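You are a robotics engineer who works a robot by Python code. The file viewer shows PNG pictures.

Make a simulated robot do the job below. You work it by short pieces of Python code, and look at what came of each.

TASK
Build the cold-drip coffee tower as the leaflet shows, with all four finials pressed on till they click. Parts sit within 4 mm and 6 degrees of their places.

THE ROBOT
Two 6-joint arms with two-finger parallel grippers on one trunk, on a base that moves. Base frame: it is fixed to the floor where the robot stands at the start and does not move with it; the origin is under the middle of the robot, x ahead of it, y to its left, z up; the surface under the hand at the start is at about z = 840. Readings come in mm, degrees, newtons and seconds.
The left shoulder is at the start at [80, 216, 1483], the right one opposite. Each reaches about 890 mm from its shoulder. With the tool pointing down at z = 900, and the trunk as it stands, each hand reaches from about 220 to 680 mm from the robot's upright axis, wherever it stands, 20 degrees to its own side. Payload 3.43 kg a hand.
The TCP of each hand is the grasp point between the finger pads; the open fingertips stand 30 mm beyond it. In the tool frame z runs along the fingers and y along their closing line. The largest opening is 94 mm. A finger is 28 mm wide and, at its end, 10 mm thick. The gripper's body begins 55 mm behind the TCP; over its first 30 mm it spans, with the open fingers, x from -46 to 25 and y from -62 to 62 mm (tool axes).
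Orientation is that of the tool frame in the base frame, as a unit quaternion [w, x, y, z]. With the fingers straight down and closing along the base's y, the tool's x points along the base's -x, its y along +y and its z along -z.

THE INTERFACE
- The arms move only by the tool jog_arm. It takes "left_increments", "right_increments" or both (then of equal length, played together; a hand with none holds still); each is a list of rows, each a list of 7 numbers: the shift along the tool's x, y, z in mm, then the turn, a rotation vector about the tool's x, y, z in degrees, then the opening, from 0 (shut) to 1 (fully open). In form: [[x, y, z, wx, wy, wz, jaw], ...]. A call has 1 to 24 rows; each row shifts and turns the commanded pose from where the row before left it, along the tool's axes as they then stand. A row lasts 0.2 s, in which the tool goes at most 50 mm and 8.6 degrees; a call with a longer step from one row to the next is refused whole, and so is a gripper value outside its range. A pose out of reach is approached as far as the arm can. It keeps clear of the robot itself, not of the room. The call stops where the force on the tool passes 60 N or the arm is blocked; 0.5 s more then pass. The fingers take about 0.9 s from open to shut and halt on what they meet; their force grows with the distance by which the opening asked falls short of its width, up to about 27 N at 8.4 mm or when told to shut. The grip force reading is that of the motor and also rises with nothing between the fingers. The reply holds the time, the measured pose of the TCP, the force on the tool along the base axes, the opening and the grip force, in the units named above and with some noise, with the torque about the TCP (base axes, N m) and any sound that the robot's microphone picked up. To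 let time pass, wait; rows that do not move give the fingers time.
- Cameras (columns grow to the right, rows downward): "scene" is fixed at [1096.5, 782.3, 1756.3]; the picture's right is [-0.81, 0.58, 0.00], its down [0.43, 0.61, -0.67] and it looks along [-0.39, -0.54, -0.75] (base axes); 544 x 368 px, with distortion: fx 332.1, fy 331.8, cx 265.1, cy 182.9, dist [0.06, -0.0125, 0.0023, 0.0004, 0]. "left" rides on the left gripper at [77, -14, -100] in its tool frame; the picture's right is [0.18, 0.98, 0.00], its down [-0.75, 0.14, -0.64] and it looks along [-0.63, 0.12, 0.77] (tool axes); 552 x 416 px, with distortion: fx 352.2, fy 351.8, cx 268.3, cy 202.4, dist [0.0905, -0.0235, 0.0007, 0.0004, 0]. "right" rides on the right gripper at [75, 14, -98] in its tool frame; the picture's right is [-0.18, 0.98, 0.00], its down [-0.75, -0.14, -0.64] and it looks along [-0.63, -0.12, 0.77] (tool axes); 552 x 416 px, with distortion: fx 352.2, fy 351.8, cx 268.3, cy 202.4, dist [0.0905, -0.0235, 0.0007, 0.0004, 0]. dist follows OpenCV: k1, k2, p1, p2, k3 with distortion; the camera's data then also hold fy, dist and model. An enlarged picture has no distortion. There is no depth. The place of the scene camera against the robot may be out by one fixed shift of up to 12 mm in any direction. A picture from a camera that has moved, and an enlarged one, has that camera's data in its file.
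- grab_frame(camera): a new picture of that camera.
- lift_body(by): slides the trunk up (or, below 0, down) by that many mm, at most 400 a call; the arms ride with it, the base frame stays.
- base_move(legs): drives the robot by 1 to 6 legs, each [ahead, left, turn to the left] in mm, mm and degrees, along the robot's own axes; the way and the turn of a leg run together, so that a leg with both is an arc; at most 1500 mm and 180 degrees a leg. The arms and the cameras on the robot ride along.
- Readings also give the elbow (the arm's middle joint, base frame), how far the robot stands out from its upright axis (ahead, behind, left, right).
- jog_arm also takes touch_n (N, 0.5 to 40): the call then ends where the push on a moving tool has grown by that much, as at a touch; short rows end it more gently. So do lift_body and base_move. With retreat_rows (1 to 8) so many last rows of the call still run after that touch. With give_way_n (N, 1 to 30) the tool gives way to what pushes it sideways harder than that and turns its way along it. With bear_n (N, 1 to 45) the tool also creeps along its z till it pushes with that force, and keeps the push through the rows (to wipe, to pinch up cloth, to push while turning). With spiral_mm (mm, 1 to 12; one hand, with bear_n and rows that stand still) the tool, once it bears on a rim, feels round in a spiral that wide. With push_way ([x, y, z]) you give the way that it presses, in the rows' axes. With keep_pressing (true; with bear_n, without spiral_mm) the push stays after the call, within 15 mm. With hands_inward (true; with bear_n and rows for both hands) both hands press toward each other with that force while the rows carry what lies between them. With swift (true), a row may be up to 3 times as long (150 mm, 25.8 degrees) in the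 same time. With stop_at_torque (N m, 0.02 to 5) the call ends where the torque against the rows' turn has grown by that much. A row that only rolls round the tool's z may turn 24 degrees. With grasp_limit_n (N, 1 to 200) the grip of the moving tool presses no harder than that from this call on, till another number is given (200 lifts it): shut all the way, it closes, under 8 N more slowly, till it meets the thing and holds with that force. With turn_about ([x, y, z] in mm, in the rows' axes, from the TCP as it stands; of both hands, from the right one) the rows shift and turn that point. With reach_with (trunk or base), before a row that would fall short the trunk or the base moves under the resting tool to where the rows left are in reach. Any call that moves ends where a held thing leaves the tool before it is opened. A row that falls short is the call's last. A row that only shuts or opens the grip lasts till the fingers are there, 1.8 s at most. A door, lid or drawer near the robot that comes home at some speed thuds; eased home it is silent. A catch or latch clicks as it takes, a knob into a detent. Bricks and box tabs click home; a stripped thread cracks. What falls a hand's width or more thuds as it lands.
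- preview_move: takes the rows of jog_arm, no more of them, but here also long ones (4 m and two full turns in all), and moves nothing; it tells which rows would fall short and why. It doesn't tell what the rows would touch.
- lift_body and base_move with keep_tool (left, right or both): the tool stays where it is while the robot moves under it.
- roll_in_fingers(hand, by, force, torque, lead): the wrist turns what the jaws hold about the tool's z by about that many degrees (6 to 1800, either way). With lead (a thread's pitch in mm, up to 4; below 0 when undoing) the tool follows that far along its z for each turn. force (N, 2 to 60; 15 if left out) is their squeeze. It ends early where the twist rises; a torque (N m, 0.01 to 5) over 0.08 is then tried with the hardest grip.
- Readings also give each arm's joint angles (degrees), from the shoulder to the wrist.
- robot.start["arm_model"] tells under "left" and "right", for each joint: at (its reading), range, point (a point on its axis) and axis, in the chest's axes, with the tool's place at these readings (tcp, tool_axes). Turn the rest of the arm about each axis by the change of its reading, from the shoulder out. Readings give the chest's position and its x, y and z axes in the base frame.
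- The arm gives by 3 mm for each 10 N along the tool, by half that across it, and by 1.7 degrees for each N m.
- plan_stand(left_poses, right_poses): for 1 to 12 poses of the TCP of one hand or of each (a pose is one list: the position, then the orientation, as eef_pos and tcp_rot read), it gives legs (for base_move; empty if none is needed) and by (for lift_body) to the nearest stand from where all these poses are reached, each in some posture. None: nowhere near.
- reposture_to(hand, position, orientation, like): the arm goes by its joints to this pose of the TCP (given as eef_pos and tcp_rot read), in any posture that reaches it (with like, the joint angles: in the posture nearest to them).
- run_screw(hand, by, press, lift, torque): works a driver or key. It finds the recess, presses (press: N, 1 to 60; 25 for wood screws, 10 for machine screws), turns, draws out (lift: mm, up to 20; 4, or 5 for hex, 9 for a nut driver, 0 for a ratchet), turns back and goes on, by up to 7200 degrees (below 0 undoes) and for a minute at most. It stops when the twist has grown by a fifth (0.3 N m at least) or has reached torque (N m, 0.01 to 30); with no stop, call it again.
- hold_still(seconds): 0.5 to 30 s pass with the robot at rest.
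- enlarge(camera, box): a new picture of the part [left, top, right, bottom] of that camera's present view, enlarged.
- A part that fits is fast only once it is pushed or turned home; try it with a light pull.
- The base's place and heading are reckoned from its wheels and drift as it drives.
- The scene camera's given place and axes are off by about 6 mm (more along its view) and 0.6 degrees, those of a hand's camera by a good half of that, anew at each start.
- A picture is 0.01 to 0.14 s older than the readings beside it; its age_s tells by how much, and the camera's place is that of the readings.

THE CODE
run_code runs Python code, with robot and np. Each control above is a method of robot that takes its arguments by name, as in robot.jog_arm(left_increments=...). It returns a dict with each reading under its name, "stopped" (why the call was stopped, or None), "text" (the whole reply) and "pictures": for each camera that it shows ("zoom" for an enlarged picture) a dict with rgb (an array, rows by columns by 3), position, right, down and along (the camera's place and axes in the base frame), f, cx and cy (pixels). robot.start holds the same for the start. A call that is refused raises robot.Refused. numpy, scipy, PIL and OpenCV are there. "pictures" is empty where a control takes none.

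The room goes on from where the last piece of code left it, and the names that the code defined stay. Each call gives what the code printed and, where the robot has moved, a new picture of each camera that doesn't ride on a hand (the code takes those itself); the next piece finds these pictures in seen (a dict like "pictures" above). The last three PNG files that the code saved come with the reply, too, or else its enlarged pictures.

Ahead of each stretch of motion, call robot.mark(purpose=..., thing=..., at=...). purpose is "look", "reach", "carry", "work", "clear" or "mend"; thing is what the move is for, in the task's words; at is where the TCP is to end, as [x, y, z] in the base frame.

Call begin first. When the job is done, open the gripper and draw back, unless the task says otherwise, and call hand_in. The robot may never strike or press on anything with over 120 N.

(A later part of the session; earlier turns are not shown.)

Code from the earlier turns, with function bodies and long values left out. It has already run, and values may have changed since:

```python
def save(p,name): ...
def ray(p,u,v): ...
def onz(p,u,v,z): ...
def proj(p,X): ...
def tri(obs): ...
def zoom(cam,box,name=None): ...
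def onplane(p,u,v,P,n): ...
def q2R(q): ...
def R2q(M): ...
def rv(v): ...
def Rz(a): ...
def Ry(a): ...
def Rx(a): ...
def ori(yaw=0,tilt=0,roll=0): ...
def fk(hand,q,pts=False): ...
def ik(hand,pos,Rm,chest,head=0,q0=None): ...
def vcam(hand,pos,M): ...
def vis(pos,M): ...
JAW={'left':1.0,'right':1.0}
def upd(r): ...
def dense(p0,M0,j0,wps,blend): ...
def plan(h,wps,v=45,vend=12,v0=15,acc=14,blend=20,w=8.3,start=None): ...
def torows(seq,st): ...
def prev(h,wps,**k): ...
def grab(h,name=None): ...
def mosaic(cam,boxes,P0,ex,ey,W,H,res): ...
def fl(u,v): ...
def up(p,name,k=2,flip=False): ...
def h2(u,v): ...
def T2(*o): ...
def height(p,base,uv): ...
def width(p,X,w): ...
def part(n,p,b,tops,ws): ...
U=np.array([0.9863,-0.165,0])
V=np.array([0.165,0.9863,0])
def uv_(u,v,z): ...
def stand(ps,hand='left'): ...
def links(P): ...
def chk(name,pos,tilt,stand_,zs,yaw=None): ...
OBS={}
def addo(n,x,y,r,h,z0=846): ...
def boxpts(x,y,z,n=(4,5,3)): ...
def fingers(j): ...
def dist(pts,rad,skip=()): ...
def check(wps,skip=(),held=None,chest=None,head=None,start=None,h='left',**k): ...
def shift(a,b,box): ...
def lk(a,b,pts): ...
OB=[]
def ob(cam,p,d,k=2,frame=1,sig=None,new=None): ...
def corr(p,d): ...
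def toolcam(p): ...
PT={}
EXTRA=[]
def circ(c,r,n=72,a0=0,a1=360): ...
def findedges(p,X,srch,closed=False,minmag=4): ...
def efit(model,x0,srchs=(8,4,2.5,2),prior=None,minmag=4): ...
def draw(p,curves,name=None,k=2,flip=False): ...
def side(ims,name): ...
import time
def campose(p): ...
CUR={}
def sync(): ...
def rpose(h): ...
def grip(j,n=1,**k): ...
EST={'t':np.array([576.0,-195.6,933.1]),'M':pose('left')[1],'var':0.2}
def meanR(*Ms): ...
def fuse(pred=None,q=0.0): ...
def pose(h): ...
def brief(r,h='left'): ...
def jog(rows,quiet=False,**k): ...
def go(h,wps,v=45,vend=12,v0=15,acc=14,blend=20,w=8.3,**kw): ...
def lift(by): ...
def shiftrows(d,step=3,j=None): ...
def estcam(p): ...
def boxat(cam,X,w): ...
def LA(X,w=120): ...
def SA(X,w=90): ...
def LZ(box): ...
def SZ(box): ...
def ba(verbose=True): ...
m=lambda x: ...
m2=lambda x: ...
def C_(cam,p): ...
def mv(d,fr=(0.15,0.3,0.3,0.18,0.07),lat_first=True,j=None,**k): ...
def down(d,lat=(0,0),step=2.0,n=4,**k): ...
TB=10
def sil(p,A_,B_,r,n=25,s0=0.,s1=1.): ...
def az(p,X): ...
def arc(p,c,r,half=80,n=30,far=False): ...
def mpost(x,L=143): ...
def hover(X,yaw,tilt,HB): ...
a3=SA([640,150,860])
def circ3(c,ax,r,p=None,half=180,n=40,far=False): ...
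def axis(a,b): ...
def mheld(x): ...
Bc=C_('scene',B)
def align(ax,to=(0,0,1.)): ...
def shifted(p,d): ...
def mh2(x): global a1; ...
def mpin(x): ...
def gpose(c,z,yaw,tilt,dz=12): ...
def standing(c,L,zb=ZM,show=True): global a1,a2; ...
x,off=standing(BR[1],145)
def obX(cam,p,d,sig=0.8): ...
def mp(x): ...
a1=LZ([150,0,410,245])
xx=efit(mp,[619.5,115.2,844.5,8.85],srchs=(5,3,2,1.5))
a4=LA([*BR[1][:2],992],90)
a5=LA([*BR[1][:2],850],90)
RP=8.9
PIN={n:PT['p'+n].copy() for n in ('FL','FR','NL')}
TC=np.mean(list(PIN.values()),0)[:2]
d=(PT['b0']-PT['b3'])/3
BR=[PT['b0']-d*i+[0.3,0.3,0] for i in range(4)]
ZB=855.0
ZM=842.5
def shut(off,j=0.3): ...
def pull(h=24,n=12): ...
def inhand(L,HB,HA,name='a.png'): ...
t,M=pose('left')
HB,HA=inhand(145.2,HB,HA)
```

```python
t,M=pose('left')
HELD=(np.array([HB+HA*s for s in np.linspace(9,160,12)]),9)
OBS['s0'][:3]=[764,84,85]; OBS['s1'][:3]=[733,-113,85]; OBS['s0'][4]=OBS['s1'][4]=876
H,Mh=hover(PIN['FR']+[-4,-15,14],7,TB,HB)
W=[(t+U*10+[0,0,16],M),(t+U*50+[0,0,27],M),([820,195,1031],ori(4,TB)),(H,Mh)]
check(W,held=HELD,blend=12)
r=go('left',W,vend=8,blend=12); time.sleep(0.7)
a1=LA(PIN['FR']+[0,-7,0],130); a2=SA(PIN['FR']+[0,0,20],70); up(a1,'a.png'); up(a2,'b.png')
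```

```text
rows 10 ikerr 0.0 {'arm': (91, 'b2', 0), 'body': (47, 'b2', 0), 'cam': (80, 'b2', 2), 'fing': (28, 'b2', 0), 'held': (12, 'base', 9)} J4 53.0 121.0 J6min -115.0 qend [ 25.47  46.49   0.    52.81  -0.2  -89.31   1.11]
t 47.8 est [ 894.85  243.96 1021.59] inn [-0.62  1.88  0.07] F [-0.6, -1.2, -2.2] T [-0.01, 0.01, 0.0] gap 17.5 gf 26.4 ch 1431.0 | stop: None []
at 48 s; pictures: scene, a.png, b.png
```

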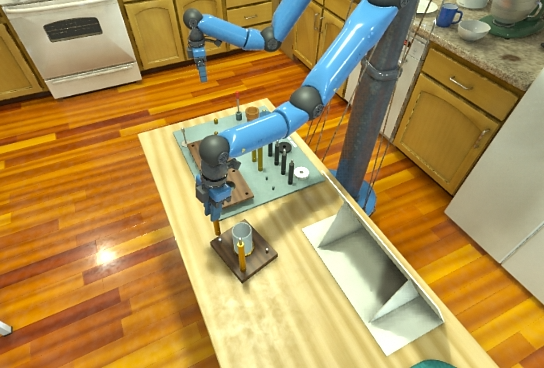

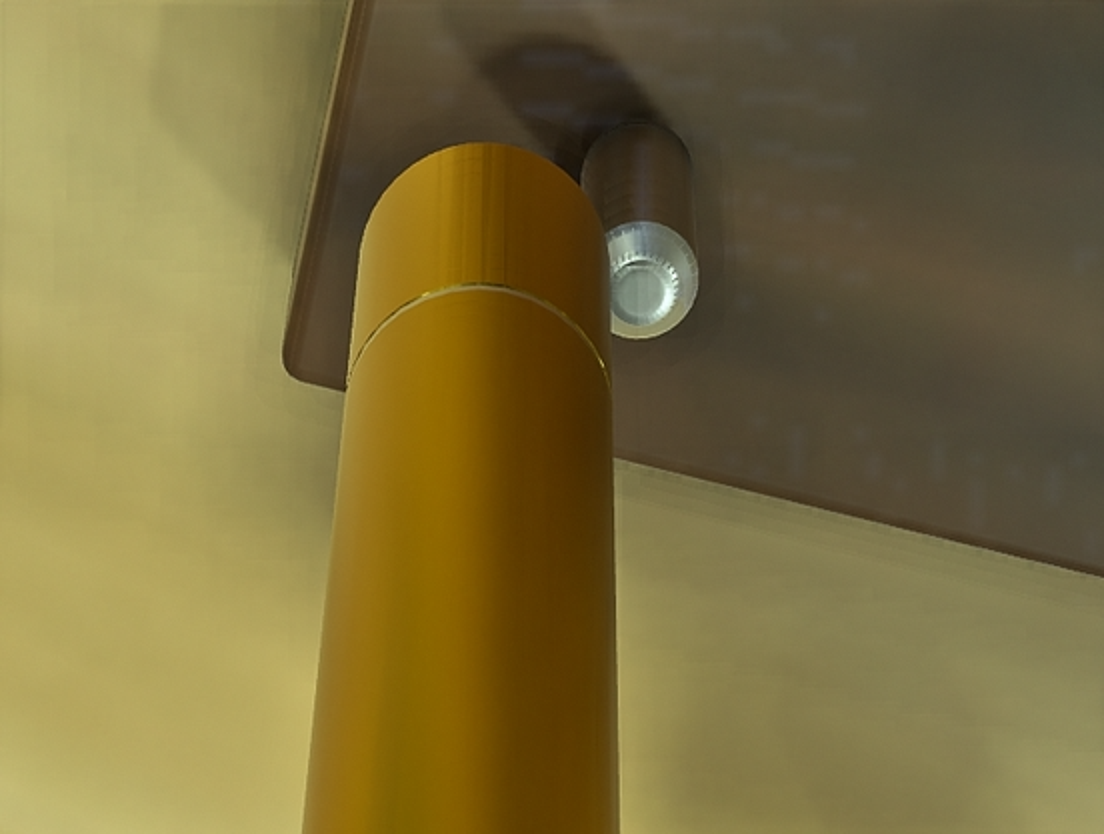

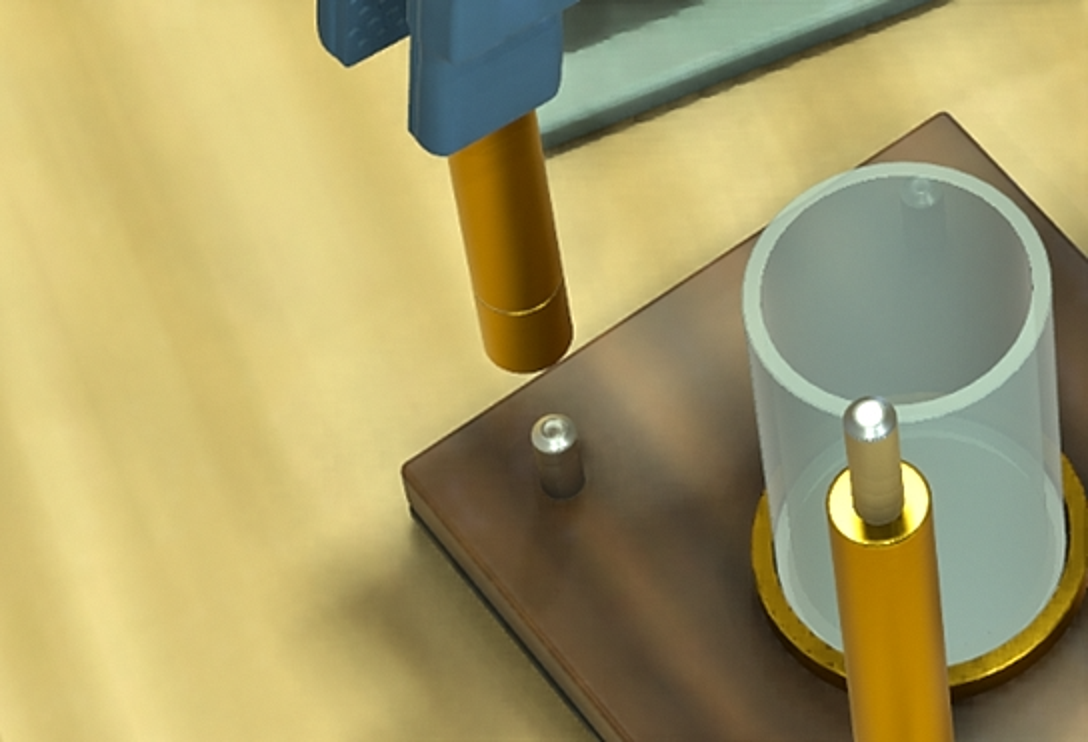

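```python
def fitfoot(views,b0,ax0,L,r=None,smax=0.55):
    r=r or RP
    def mp(x):
        b=x[:3]; ax=axis(*x[3:5]); o=[]
        for p in views: o+=sil(p,b,b+ax*L,r,30,0.02,smax)+[circ3(b,ax,r,p,80)]
        return o
    x0=[*b0,np.degrees(np.arctan2(ax0[0],ax0[2])),np.degrees(np.arctan2(ax0[1],ax0[2]))]
    x=efit(mp,x0,srchs=(16,8,4,2),prior=[3,3,3,.6,.6]); return x,mp(x)
def fitpin(views,p0,h=10,rp=4.4):
    def mp(x):
        o=[]
        for i,p in enumerate(views):
            o+=sil(p,x-[0,0,h],x-[0,0,2.6],rp,10)
            o+=[(p,circ(x-[0,0,2.4],rp,40))] if i==0 else [arc(p,x-[0,0,2.4],rp,90,20,far=True)]
        return o
    x=efit(mp,p0,srchs=(8,4,2.5,2),prior=[2,2,2],minmag=2.5); return x,mp(x)
def show(views,cur,name='a.png',k=1): side([draw(v,[X for p,X in cur if p is v],k=k) for v in views],name)
t,M=pose('left')
xf,c1=fitfoot([a1,a2],t+M@HB,M@HA,145)
pm,e_=tri([(a1,)+h2(642,294),(a2,)+h2(553,428)]); print('manual',pm,e_,PIN['FR'])
xp,c2=fitpin([a1,a2],pm)
show([a1,a2],c1+c2); print('off',xp-xf[:3],pm-xf[:3])
```

```text
fit [897.93 244.94 885.86   0.03   0.04] n 193 med 0.46
manual [901.71 258.57 872.73] [0.299919039527768, 0.29991903952760085] [901.69 258.48 872.99]
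fit [901.73 258.83 872.15] n 75 med 0.74
off [  3.8   13.89 -13.71] [  3.78  13.63 -13.12]
at 48 s; pictures: a.png
```

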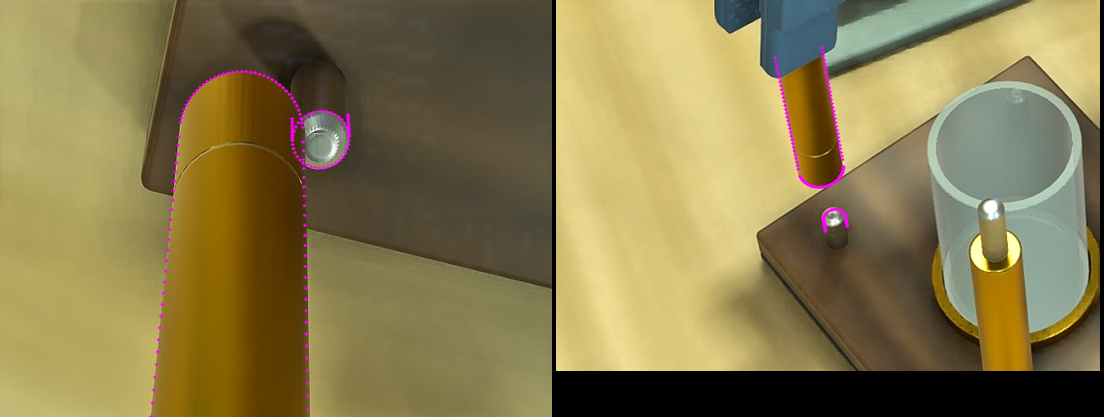

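```python
def insert(off,depth,n=5,gap=4,step=3.0,extra=5):
    "off: target top minus foot; depth: how far the foot goes past the top"
    M=EST['M']; off=np.array(off,float); z0=EST['t'][2]; lat=np.linalg.norm(off[:2]); drop=max(0,-off[2]-gap)
    N=max(2,int(np.ceil(np.hypot(lat,drop)/4.5))); ds=[]
    s=np.linspace(0,1,N+1); fl_=np.diff(np.sin(s*np.pi/2)); fz=np.diff(1-np.cos(s*np.pi/2)*0.5-0.5*(1-s))
    for a,b in zip(fl_,fz): ds.append([off[0]*a,off[1]*a,-drop*b])
    rem=-off[2]-drop+depth+extra; ds+=[[0,0,-2.0]]*3; rem-=6; k=int(np.ceil(rem/step)); ds+=[[0,0,-rem/k]]*k
    assert len(ds)<=24
    r=jog([list(M.T@np.array(d))+[0,0,0,JAW['left']] for d in ds],touch_n=n)
    print('past the top by',round(z0-EST['t'][2]+off[2],1),'of',depth); return r
def brief(r,h='left'):
    known=set(k for k in robot.start)|{'left joints allow a turn about the tool\'s z of','right_mean force'}
    extra=[l for l in r['text'].split('\n') if l.split(':')[0] not in known and l!=r['stopped']]
    print('t',r.get('time'),'est',EST['t'],'inn',EST.get('inn'),'F',r.get(h+'_contact_force'),'T',r.get(h+'_torque'),'gap',r.get(h+'_finger_gap'),'gf',r.get(h+'_finger_force'),'ch',r['chest position'][2],'| stop:',(r['stopped'] or '').replace("; the commanded pose now lies on the row's line, as far along as the tool got",''),extra)
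r=insert([3.8,13.75,-13.2],18)
a1=LA(PIN['FR']+[0,-7,0],130); a2=SA(PIN['FR']+[0,0,20],70); side([a1['rgb'],a2['rgb']],'a.png')
```

```text
t 51.0 est [898.38 257.66 986.38] inn [-0.59 -0.12  2.14] F [-0.3, -0.4, 1.7] T [0.01, 0.14, -0.04] gap 17.5 gf 26.4 ch 1429.7 | stop:  []
past the top by 22.0 of 18
at 51 s; pictures: scene, a.png
```

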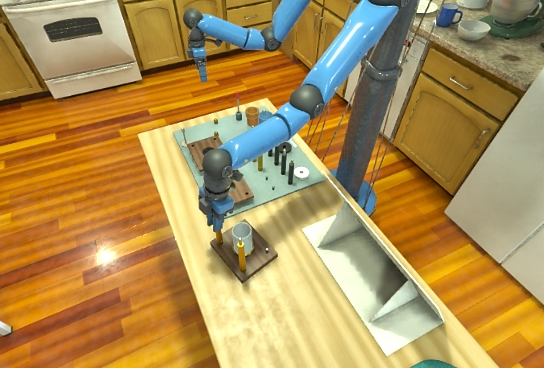

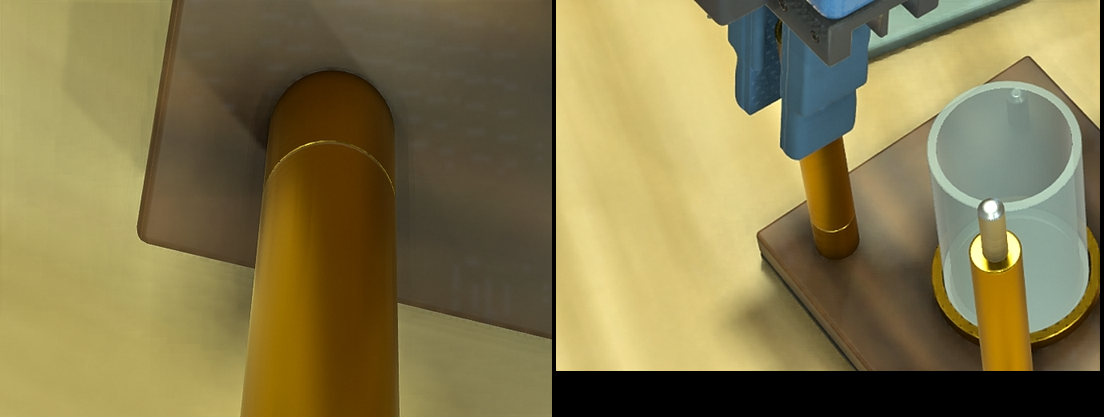

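```python
fuse()
xf,c1=fitfoot([a1,a2],np.array([*PIN['FR'][:2],854.]),[0,0,1],145)
a3=SA([*PIN['FL'][:2],880],70)
def scenefoot(p,c,z0,L=145):
    def mp(x):
        b=np.array([c[0]+x[0],c[1]+x[1],x[2]]); return sil(p,b,b+[0,0,L],RP,20,0.02,0.5)+[arc(p,b,RP)]
    return efit(mp,[0,0,z0],srchs=(5,3,2),prior=[.05,.05,5])
scenefoot(a2,PIN['FR'],854); scenefoot(a3,PIN['FL'],854); save(a3,'a.png')
```

```text
fit [900.85 258.6  851.46   0.99   0.11] n 164 med 0.55
fit [  0.34  -0.   852.61] n 73 med 0.3
fit [  0.09  -0.   851.63] n 73 med 0.24
at 51 s; pictures: a.png
```

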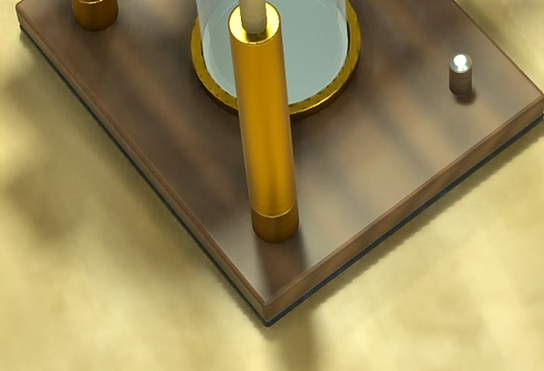

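```python
ZB=852.5
def standing(c,L,zb=None,name='a.png'):
    global a1
    a1=LZ([150,0,410,245]); t,M=pose('left')
    def mp(x):
        b=np.array([x[0],x[1],x[2]]); tp=b+[0,0,L]
        return sil(a1,b,tp,RP,40,0.02,0.95)+[arc(a1,tp,RP,130),arc(a1,b,RP)]
    x=efit(mp,[c[0],c[1],ZM+1.3],srchs=(14,8,4,2),prior=[3,3,1.5])
    draw(a1,[X for p,X in mp(x)],name,k=1)
    off=M.T@(np.array([x[0],x[1],t[2]-12])-t)-[0,0.5,0]; print('off',off,'vs known',x[:2]-c[:2]); return x,off
t,M=pose('left')
robot.mark(purpose='clear',thing='brass post',at=(t+[-40,0,30]).tolist())
r=grip(0.45)
OBS['FR']=np.array([*PIN['FR'][:2],9,852,1028.])
G,Mg=gpose(BR[2],979,-9,TB); print(G)
W=[(t+[-35,-4,12],M,0.45),([790,170,1005],ori(-2,TB)),(G+U*60+[0,0,12],Mg,0.45),(G+U*25+[0,0,2],Mg,0.45),(G,Mg,0.45)]
check(W,skip=('b2',))
robot.mark(purpose='reach',thing='brass post',at=G.tolist())
r=go('left',W,vend=8); time.sleep(0.5)
x,off=standing(BR[2],145.2)
a2=SA([*TC,930],130); save(a2,'b.png')
```

```text
t 52.6 est [899.11 257.58 987.44] inn [ 2.09 -0.02 -0.17] F [0.2, 0.0, -0.5] T [-0.01, 0.04, 0.01] gap 42.2 gf 0.0 ch 1430.3 | stop:  ['left_mean force: [-0.24, -0.29, -0.54]']
[609.24  60.86 979.  ]
rows 11 ikerr 0.0 {'arm': (57, 'FR', 0), 'body': (13, 'b3', 9), 'cam': (44, 'b3', 8), 'fing': (7, 'b3', 9)} J4 52.0 117.0 J6min -107.0 qend [   0.68    0.07    0.    117.21   -1.79 -107.42    9.23]
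t 55.1 est [609.81  60.3  975.78] inn [ 0.56 -0.56 -3.22] F [-0.6, 0.4, -0.2] T [-0.02, 0.01, -0.04] gap 42.2 gf 0.1 ch 1430.3 | stop:  []
fit [611.    59.88 843.48] n 142 med 0.14
off [ 0.9  -0.7  12.03] vs known [-0.33 -0.65]
at 55 s; pictures: scene, a.png, b.png
```

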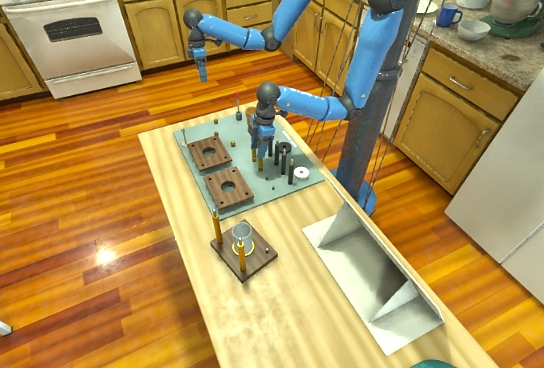

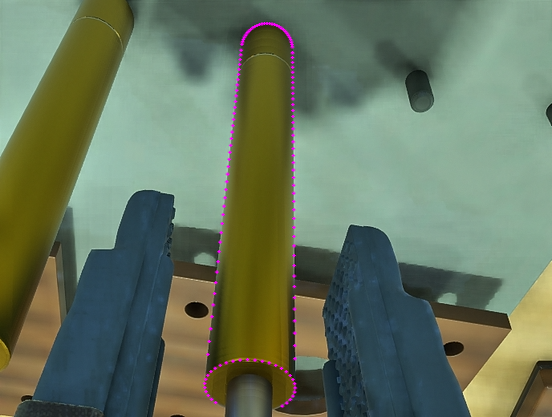

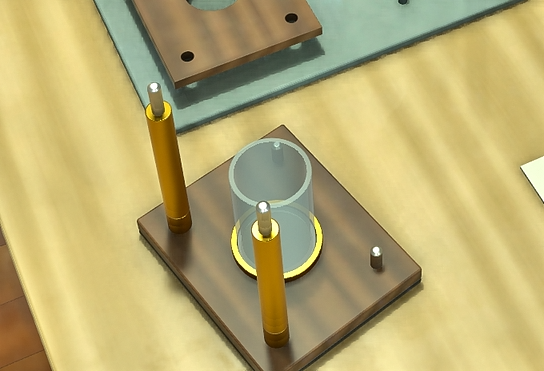

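```python
def takepost(name,x,off,L,target,yaw,zseat,what):
    global HB,HA,HELD
    r=shut(off); t,M=pose('left'); HB=M.T@(x[:3]-t); HA=M.T@np.array([0,0,1.])
    robot.mark(purpose='carry',thing=what,at=(hover([*target[:2],zseat],yaw,TB,HB)[0]).tolist())
    r=pull(); assert not r['stopped']; OBS.pop(name); HB0=HB; HB,HA=inhand(L,HB,HA,'c.png'); assert np.linalg.norm(HB-HB0)<3
    HELD=(np.array([HB+HA*s for s in np.linspace(9,L+15,12)]),9)
def measure(pin,L,h=10,sw=70):
    global a1,a2
    t,M=pose('left'); b=t+M@HB
    a1=LA((pin+b)/2,130); a2=SA(pin+[0,0,20],sw)
    xf,c1=fitfoot([a1,a2],b,M@HA,L); xp,c2=fitpin([a1,a2],pin-[0,0,.5],h); show([a1,a2],c1+c2)
    off=xp-xf[:3]+[0,0,.5]; print('off',off,'foot-pred',xf[:3]-b,'pin-pred',xp-pin); return off
takepost('b2',x,off,145.2,PIN['NL'],19,ZB,'brass post')
t,M=pose('left'); H,Mh=hover(PIN['NL']+[-2,-17,14],19,TB,HB)
W=[(t+V*20+U*5+[0,0,16],M),(t+U*30+V*110+[0,0,27],ori(0,TB)),([745,300,1027],ori(15,TB)),(H,Mh)]
check(W,held=HELD,blend=12)
r=go('left',W,vend=8,blend=12); time.sleep(0.7)
off=measure(PIN['NL'],145)
```

```text
t 56.7 est [608.55  60.22 975.39] inn [-0.53  0.95 -0.46] F [0.9, -0.2, 0.6] T [0.0, -0.05, 0.02] gap 17.4 gf 26.9 ch 1430.3 | stop:  []
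t 58.4 est [608.49  60.21 999.52] inn [-0.18 -0.03  0.35] F [0.2, 0.8, -1.0] T [0.02, 0.05, -0.01] gap 17.4 gf 27.2 ch 1430.3 | stop:  []
fit [612.67  59.94 867.84  -0.29   0.15] n 158 med 0.19
HB [ 19.15   0.67 130.34] change [-1.74  0.38  0.07]
rows 11 ikerr 0.0 {'arm': (51, 'leaflet', 10), 'body': (42, 'b3', 0), 'cam': (82, 'leaflet', 8), 'fing': (38, 'b3', 0), 'held': (12, 'base', 10)} J4 79.0 121.0 J6min -115.0 qend [  37.66   31.83    0.     79.01   -0.17 -100.84    0.89]
t 61.1 est [ 794.76  352.5  1019.72] inn [-1.    0.33  1.66] F [-0.3, -0.1, -1.3] T [0.01, -0.02, 0.02] gap 17.4 gf 26.9 ch 1430.3 | stop:  []
fit [794.18 353.29 889.53   3.78   1.28] n 161 med 0.64
fit [800.44 371.36 872.83] n 84 med 0.29
off [  6.27  18.07 -16.2 ] foot-pred [-4.04 -1.64  1.48] pin-pred [-0.3   0.21 -0.14]
at 61 s; pictures: scene, c.png, a.png
```

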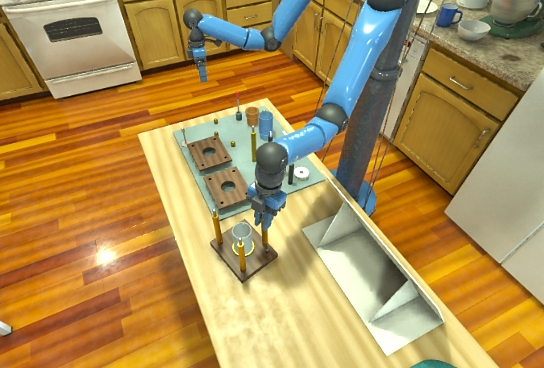

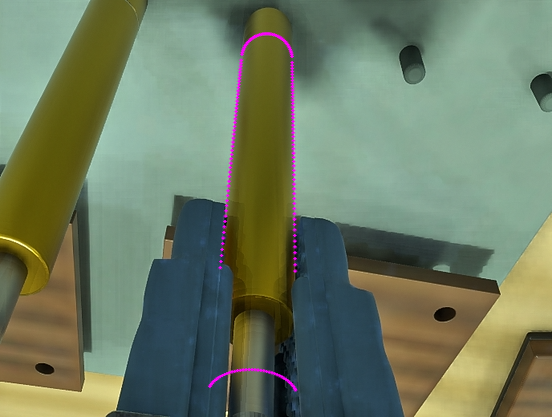

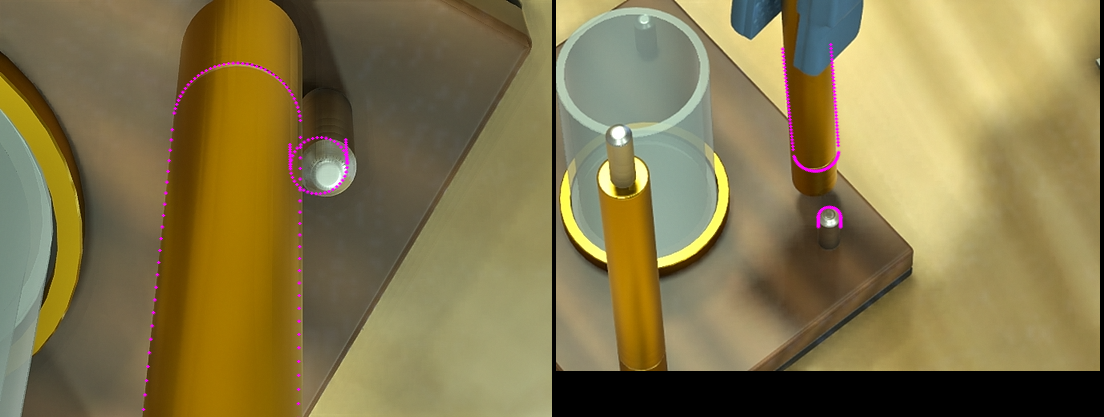

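```python
a0=LZ([150,0,410,245]); a2=SA(PIN['NL']+[0,0,30],70); a1=LA(PIN['NL']+[0,-8,0],130)
def fitheld(views,a0,b0,a0_,L,srchs=(12,6,3,2)):
    def mp(x):
        b=x[:3]; ax=axis(*x[3:5]); tp=b+ax*L; o=sil(a0,b,tp,RP,40,0.02,0.75)+[circ3(tp,ax,RP,a0,60)]
        for p in views: o+=sil(p,b,tp,RP,30,0.02,0.5)+[circ3(b,ax,RP,p,80),circ3(b+ax*20,ax,RP,p,80)]
        return o
    x=efit(mp,[*b0,*a0_],srchs=srchs,prior=[3,3,3,2,2]); return x,mp(x)
xf,c1=fitheld([a1,a2],a0,np.array([794.18,353.29,889.53])-axis(3.78,1.28)*20,(3.78,1.28),145.2)
up(a1,'b.png'); show([a0,a2],c1)
t,M=pose('left'); print(M.T@(xf[:3]+axis(*xf[3:5])*145-t))
```

```text
fit [793.07 353.05 868.94   3.64   1.11] n 308 med 0.44
[-7.    0.7   7.46]
at 61 s; pictures: b.png, a.png
```

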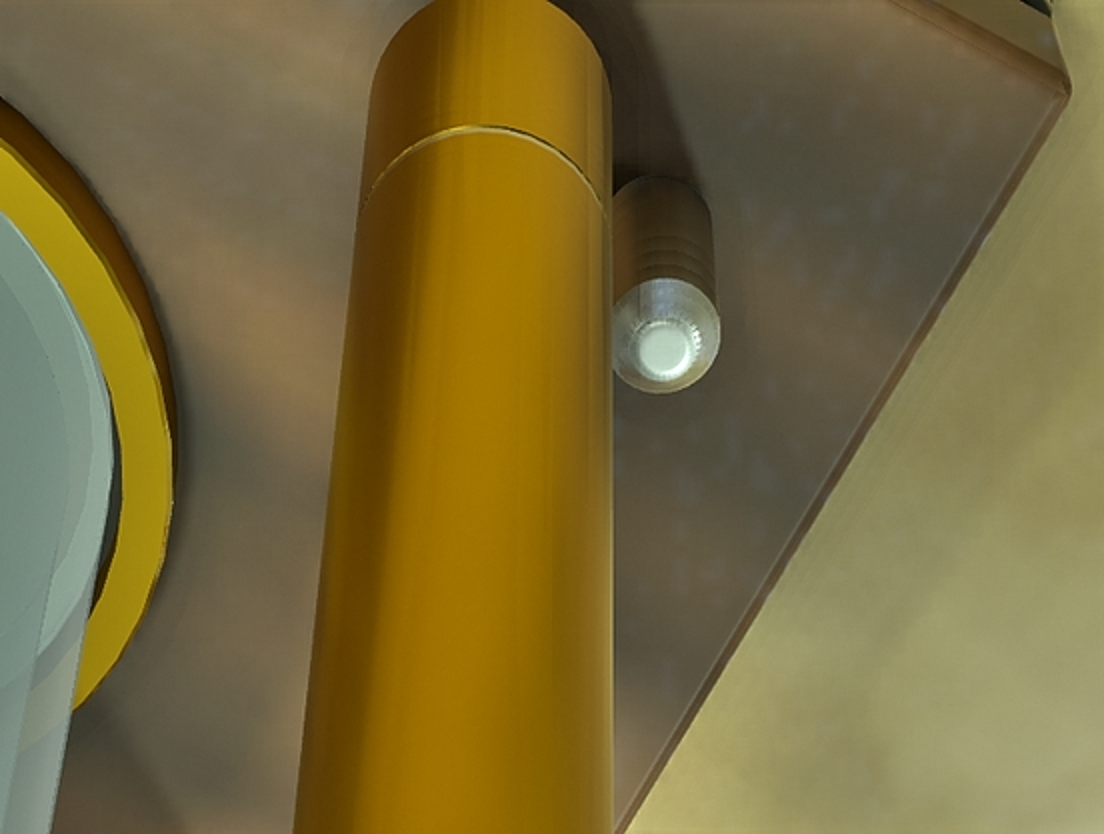

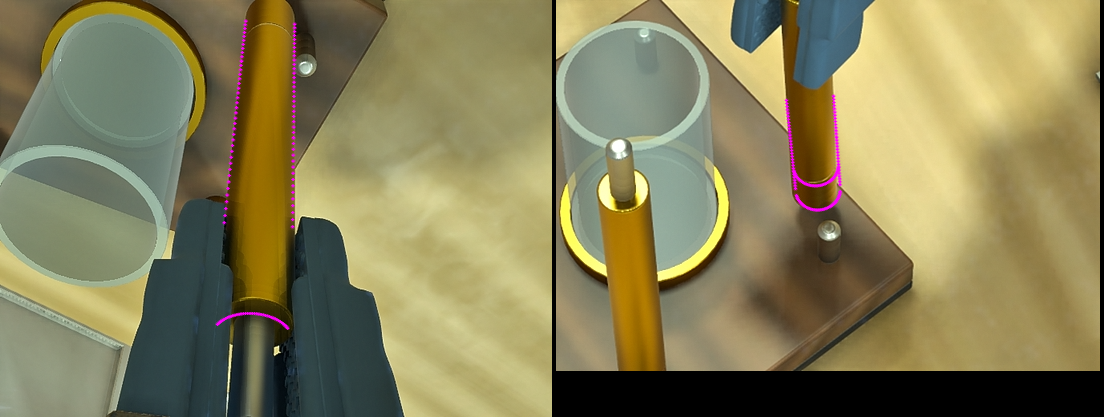

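```python
b0=onz(a2,258.5,194.5,868); print(b0)
def fitheld(views,a0,b0,a0_,L,srchs=(12,6,3,2),seam=19):
    def mp(x):
        b=x[:3]; ax=axis(*x[3:5]); tp=b+ax*L; o=sil(a0,b,tp,RP,40,0.02,0.7)+[circ3(tp,ax,RP,a0,60)]
        for p in views: o+=sil(p,b,tp,RP,30,0.02,0.5)+[circ3(b,ax,RP,p,80),circ3(b+ax*x[5],ax,RP,p,80)]
        return o
    x=efit(mp,[*b0,*a0_,seam],srchs=srchs,prior=[3,3,3,2,2,1]); return x,mp(x)
xf,c1=fitheld([a1,a2],a0,b0,(0,0),145.2,srchs=(10,6,4,3,2))
show([a0,a2,a1],c1)
t,M=pose('left'); print(M.T@(xf[:3]+axis(*xf[3:5])*145-t))
```

```text
[795.09 353.81 868.  ]
fit [793.18 353.1  868.75   2.     0.44  21.69] n 297 med 0.33
[-2.72  0.45  6.65]
at 61 s; pictures: a.png
```

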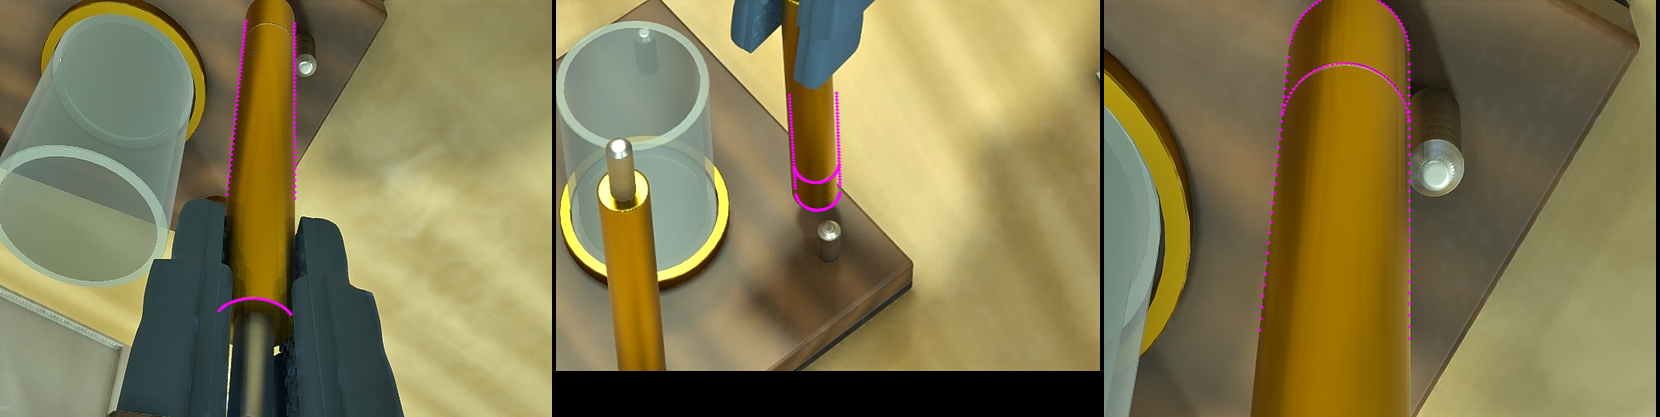

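```python
def tie(views,p,uv,X,k=2):
    dd=np.array(X)-onz(p,(uv[0]+.5)/k-.5,(uv[1]+.5)/k-.5,X[2]); print('tie',dd)
    for v in views: v['position']=v['position']+dd
    EST['t']=EST['t']+dd; EST['var']=0.1
print(onz(a2,273,228.5,873)-PIN['NL'])
tie([a0,a1],a1,(665,351),PIN['NL'])
xf,c1=fitheld([a1,a2],a0,b0,(0.5,0),145.2,srchs=(6,4,3,2),seam=21)
show([a0,a2,a1],c1)
t,M=pose('left'); print(M.T@(xf[:3]+axis(*xf[3:5])*145-t))
```

```text
[0.25 0.93 0.03]
tie [ 0.81 -1.67  0.  ]
fit [793.9  351.43 868.98   1.94   0.44  21.86] n 374 med 0.41
[-2.54  0.53  6.38]
at 61 s; pictures: a.png
```

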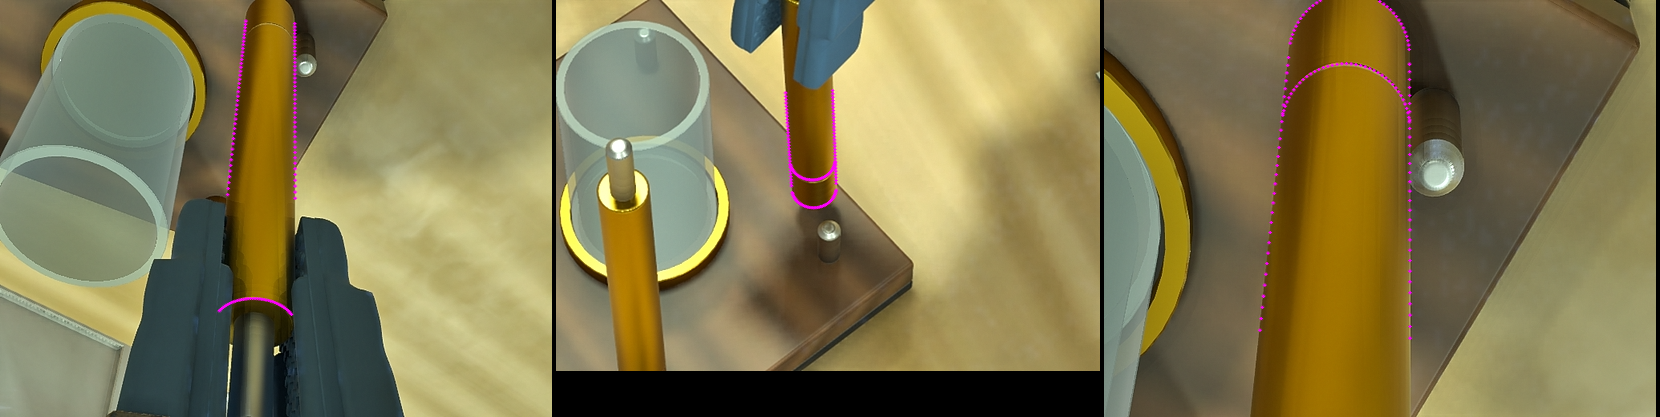

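```python
t,M=pose('left'); ax=axis(*xf[3:5]); HB=M.T@(xf[:3]-t); HA=M.T@ax
M2=align(ax)@M; H=PIN['NL']+[0,0,5]-M2@HB
robot.mark(purpose='mend',thing='brass post',at=H.tolist())
r=go('left',[(t+[0,2,10],M),(H,M2)],v=9,v0=5,vend=4,acc=3,w=1.5,blend=4); time.sleep(0.5)
def checkfoot(pin,L):
    global a1,a2
    t,M=pose('left'); b=t+M@HB; a2=SA(pin+[0,0,20],60)
    def mp(x):
        c=np.array([x[0],x[1],b[2]]); return sil(a2,c,c+M@HA*L,RP,20,0.02,0.45)+[arc(a2,c,RP)]
    x=efit(mp,b[:2],srchs=(6,3,2)); show([a2],mp(x)); return np.r_[pin[:2]-x,pin[2]-b[2]]
off=checkfoot(PIN['NL']+[0.1,0.5,0],145); print(off)
if np.linalg.norm(off[:2])<2:
    robot.mark(purpose='carry',thing='brass post',at=(H-[0,0,25]).tolist())
    r=insert(off*[.7,.7,1],20.5,extra=4)
    a2=SA(PIN['NL']+[0,0,20],70); scenefoot(a2,PIN['NL'],853); save(a2,'b.png')
```

```text
t 62.4 est [ 797.31  369.71 1028.65] inn [ 0.02  1.14 -0.07] F [1.1, -0.3, -0.5] T [0.0, 0.0, 0.03] gap 17.4 gf 27.3 ch 1430.3 | stop:  []
fit [800.79 371.24] n 69 med 0.14
[ 0.05  0.41 -4.98]
t 65.6 est [ 797.69  371.13 1005.3 ] inn None F [-1.0, 0.2, 0.7] T [0.03, 0.04, 0.02] gap 17.4 gf 26.9 ch 1430.3 | stop: stopped in row 13 (left hand): the force on the tool changed by as much as was asked []
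past the top by 18.4 of 20.5
fit [ -0.15   0.   851.99] n 73 med 0.28
at 66 s; pictures: scene, a.png, b.png
```

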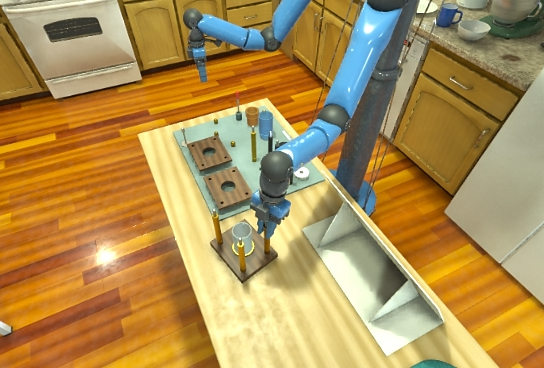

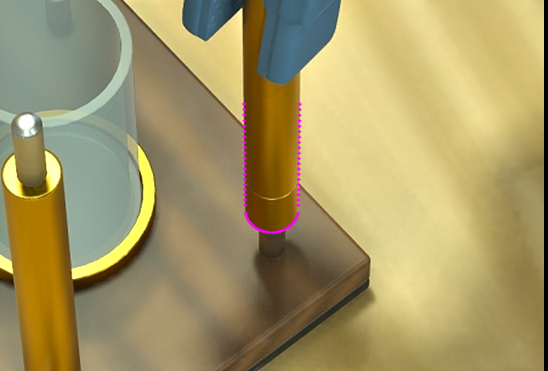

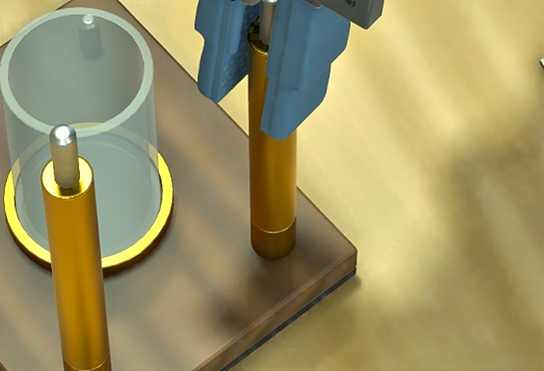

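```python
t,M=pose('left')
robot.mark(purpose='clear',thing='brass post',at=(t+[-40,-14,10]).tolist())
r=grip(0.45)
OBS['NL']=np.array([*PIN['NL'][:2],9,852,1028.])
G,Mg=gpose(BR[3],978,-12,TB); print(G)
W=[(t+[-45,-16,6],M,0.45),([700,160,1003],ori(-2,TB)),(G+U*60+V*10+[0,0,12],Mg,0.45),(G+U*25+[0,0,2],Mg,0.45),(G,Mg,0.45)]
check(W,skip=('b3',))
robot.mark(purpose='reach',thing='brass post',at=G.tolist())
r=go('left',W,vend=8); time.sleep(0.5)
x,off=standing(BR[3],145.2)
a2=SA([*TC,930],130); save(a2,'b.png')
```

```text
t 66.4 est [ 797.57  371.07 1004.67] inn [-0.24 -0.12 -1.25] F [-0.1, 0.2, -0.2] T [-0.05, 0.02, 0.03] gap 42.2 gf 0.0 ch 1430.3 | stop:  ['left_mean force: [-0.15, 0.17, 0.33]']
[600.52   6.55 978.  ]
rows 13 ikerr 0.0 {'arm': (38, 'leaflet', 0), 'body': (36, 'NL', 0), 'cam': (55, 'leaflet', 1), 'fing': (11, 'NL', 0)} J4 81.0 115.0 J6min -109.0 qend [  -7.91    2.02    0.    114.79   -2.78 -107.15   14.47]
t 69.5 est [599.85   6.25 977.86] inn [-1.02 -0.46 -0.22] F [0.2, 0.9, -0.5] T [0.02, -0.02, 0.0] gap 42.2 gf 0.0 ch 1430.3 | stop:  []
fit [601.28   6.27 844.11] n 141 med 0.16
off [ 0.75 -0.16 12.06] vs known [-1.3   0.16]
at 69 s; pictures: scene, a.png, b.png
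```

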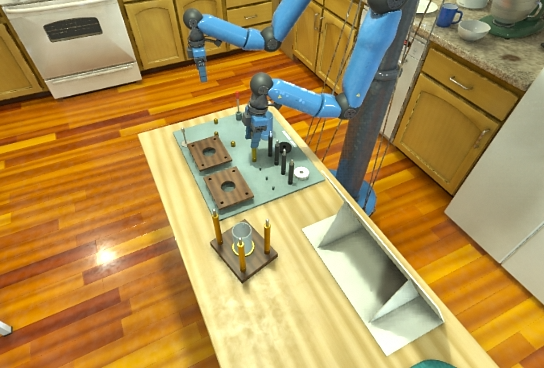

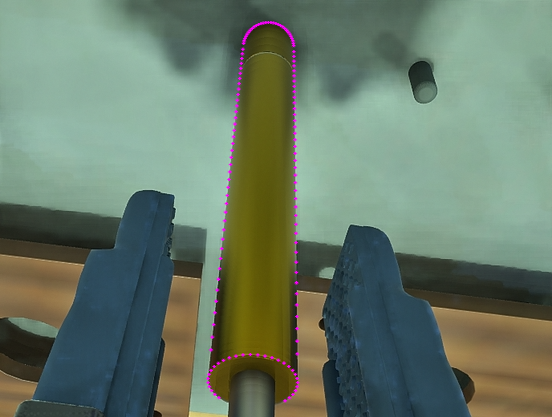

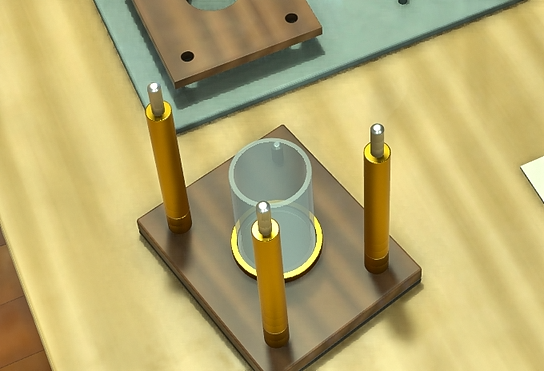

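```python
r=shut(off); t,M=pose('left'); HB=M.T@(x[:3]-t); HA=M.T@np.array([0,0,1.])
g0=LZ([150,0,410,245])
robot.mark(purpose='carry',thing='brass post',at=(hover([*PIN['NR'][:2],ZB],8,TB,HB)[0]).tolist())
r=jog([list(M.T@np.array([0,0,s]))+[0,0,0,0] for s in (1,1.5,1.5,2,2)],touch_n=4)
g1=LZ([150,0,410,245]); side([g0['rgb'],g1['rgb']],'a.png')
```

```text
t 70.8 est [599.06   6.39 977.75] inn [-0.07  0.35  0.07] F [-0.3, -0.5, -0.2] T [0.05, 0.02, 0.04] gap 17.2 gf 26.8 ch 1430.3 | stop:  []
t 72.3 est [599.     6.45 985.43] inn [-0.21  0.2  -1.08] F [0.4, -0.5, -1.4] T [-0.02, 0.01, 0.0] gap 17.2 gf 27.2 ch 1430.3 | stop:  []
at 72 s; pictures: scene, a.png
```

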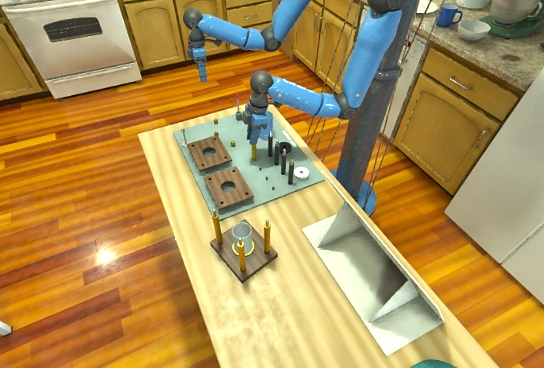

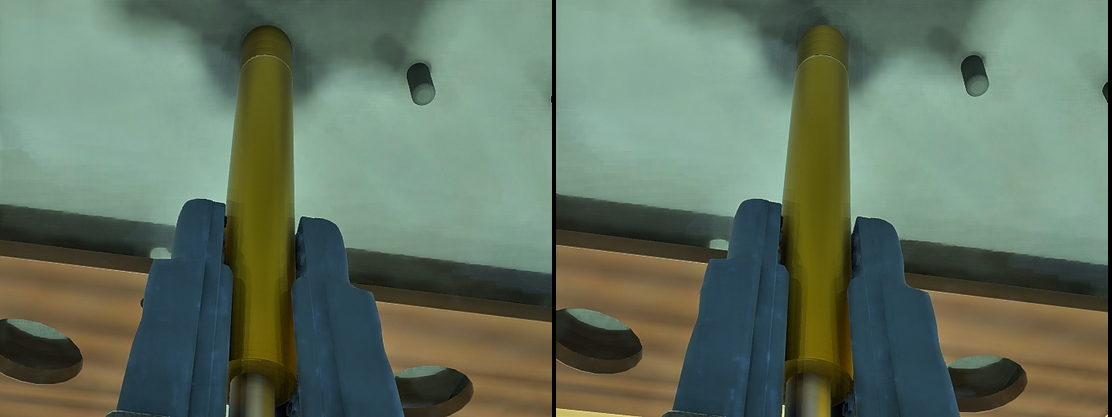

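```python
r=jog([list(M.T@np.array([0,0,s]))+[0,0,0,0] for s in (2,3,3,4,4)],touch_n=4)
g1=LZ([150,0,410,245]); side([g0['rgb'],g1['rgb']],'a.png')
```

```text
t 73.7 est [ 599.23    6.51 1001.29] inn [ 0.93  0.26 -0.54] F [-0.7, -0.4, -1.1] T [0.04, 0.01, -0.02] gap 17.2 gf 26.3 ch 1430.3 | stop:  []
at 74 s; pictures: scene, a.png
```

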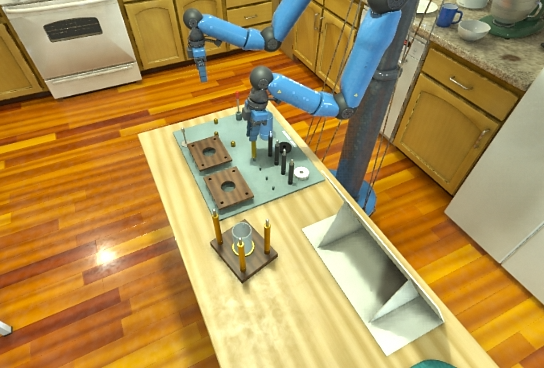

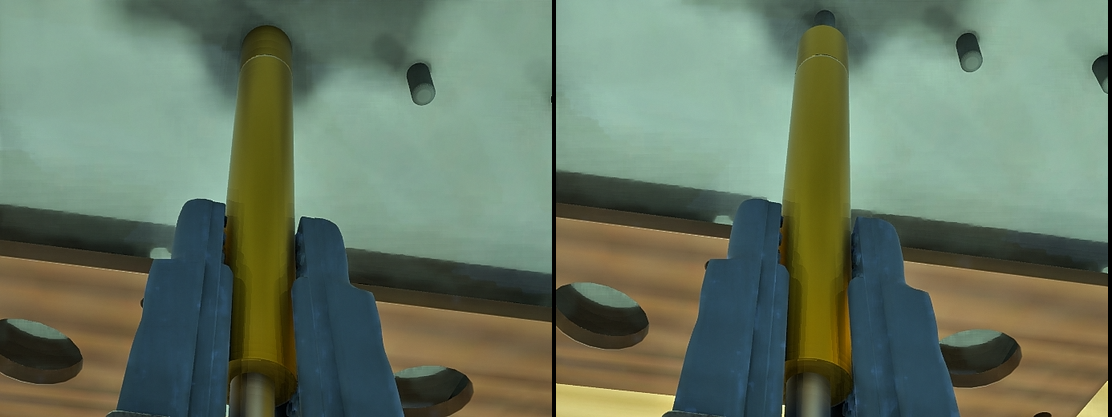

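```python
OBS.pop('b3'); HB,HA=inhand(145.2,HB,HA,'c.png'); HELD=(np.array([HB+HA*s for s in np.linspace(9,160,12)]),9)
t,M=pose('left'); H,Mh=hover(PIN['NR']+[-3,-16,14],8,TB,HB)
W=[(t+V*15+U*8+[0,0,16],M),(t+U*55+V*70+[0,0,28],ori(-4,TB)),([760,195,1028],ori(6,TB)),(H,Mh)]
check(W,held=HELD,blend=12)
r=go('left',W,vend=8,blend=12); time.sleep(0.7)
a0=LZ([150,0,410,245]); a1=LA(PIN['NR']+[0,-8,0],130); a2=SA(PIN['NR']+[0,0,30],70); up(a1,'a.png'); side([a0['rgb'],a2['rgb']],'b.png')
```

```text
fit [601.73   6.04 867.28   0.14   0.18] n 177 med 0.1
HB [ 21.36   0.28 132.32] change [-0.24 -0.31  0.42]
rows 10 ikerr 0.0 {'arm': (108, 'd1', 4), 'body': (77, 'FR', 9), 'cam': (105, 'd3', 0), 'fing': (58, 'd3', 0), 'held': (12, 'base', 9)} J4 83.0 119.0 J6min -115.0 qend [  25.65   29.47    0.     83.45   -0.35 -102.93    1.84]
t 76.0 est [ 805.29  234.83 1021.11] inn [ 0.19 -0.22  0.17] F [-0.3, 0.6, -0.6] T [0.0, -0.03, 0.0] gap 17.2 gf 26.7 ch 1430.3 | stop:  []
at 76 s; pictures: scene, c.png, a.png, b.png
```

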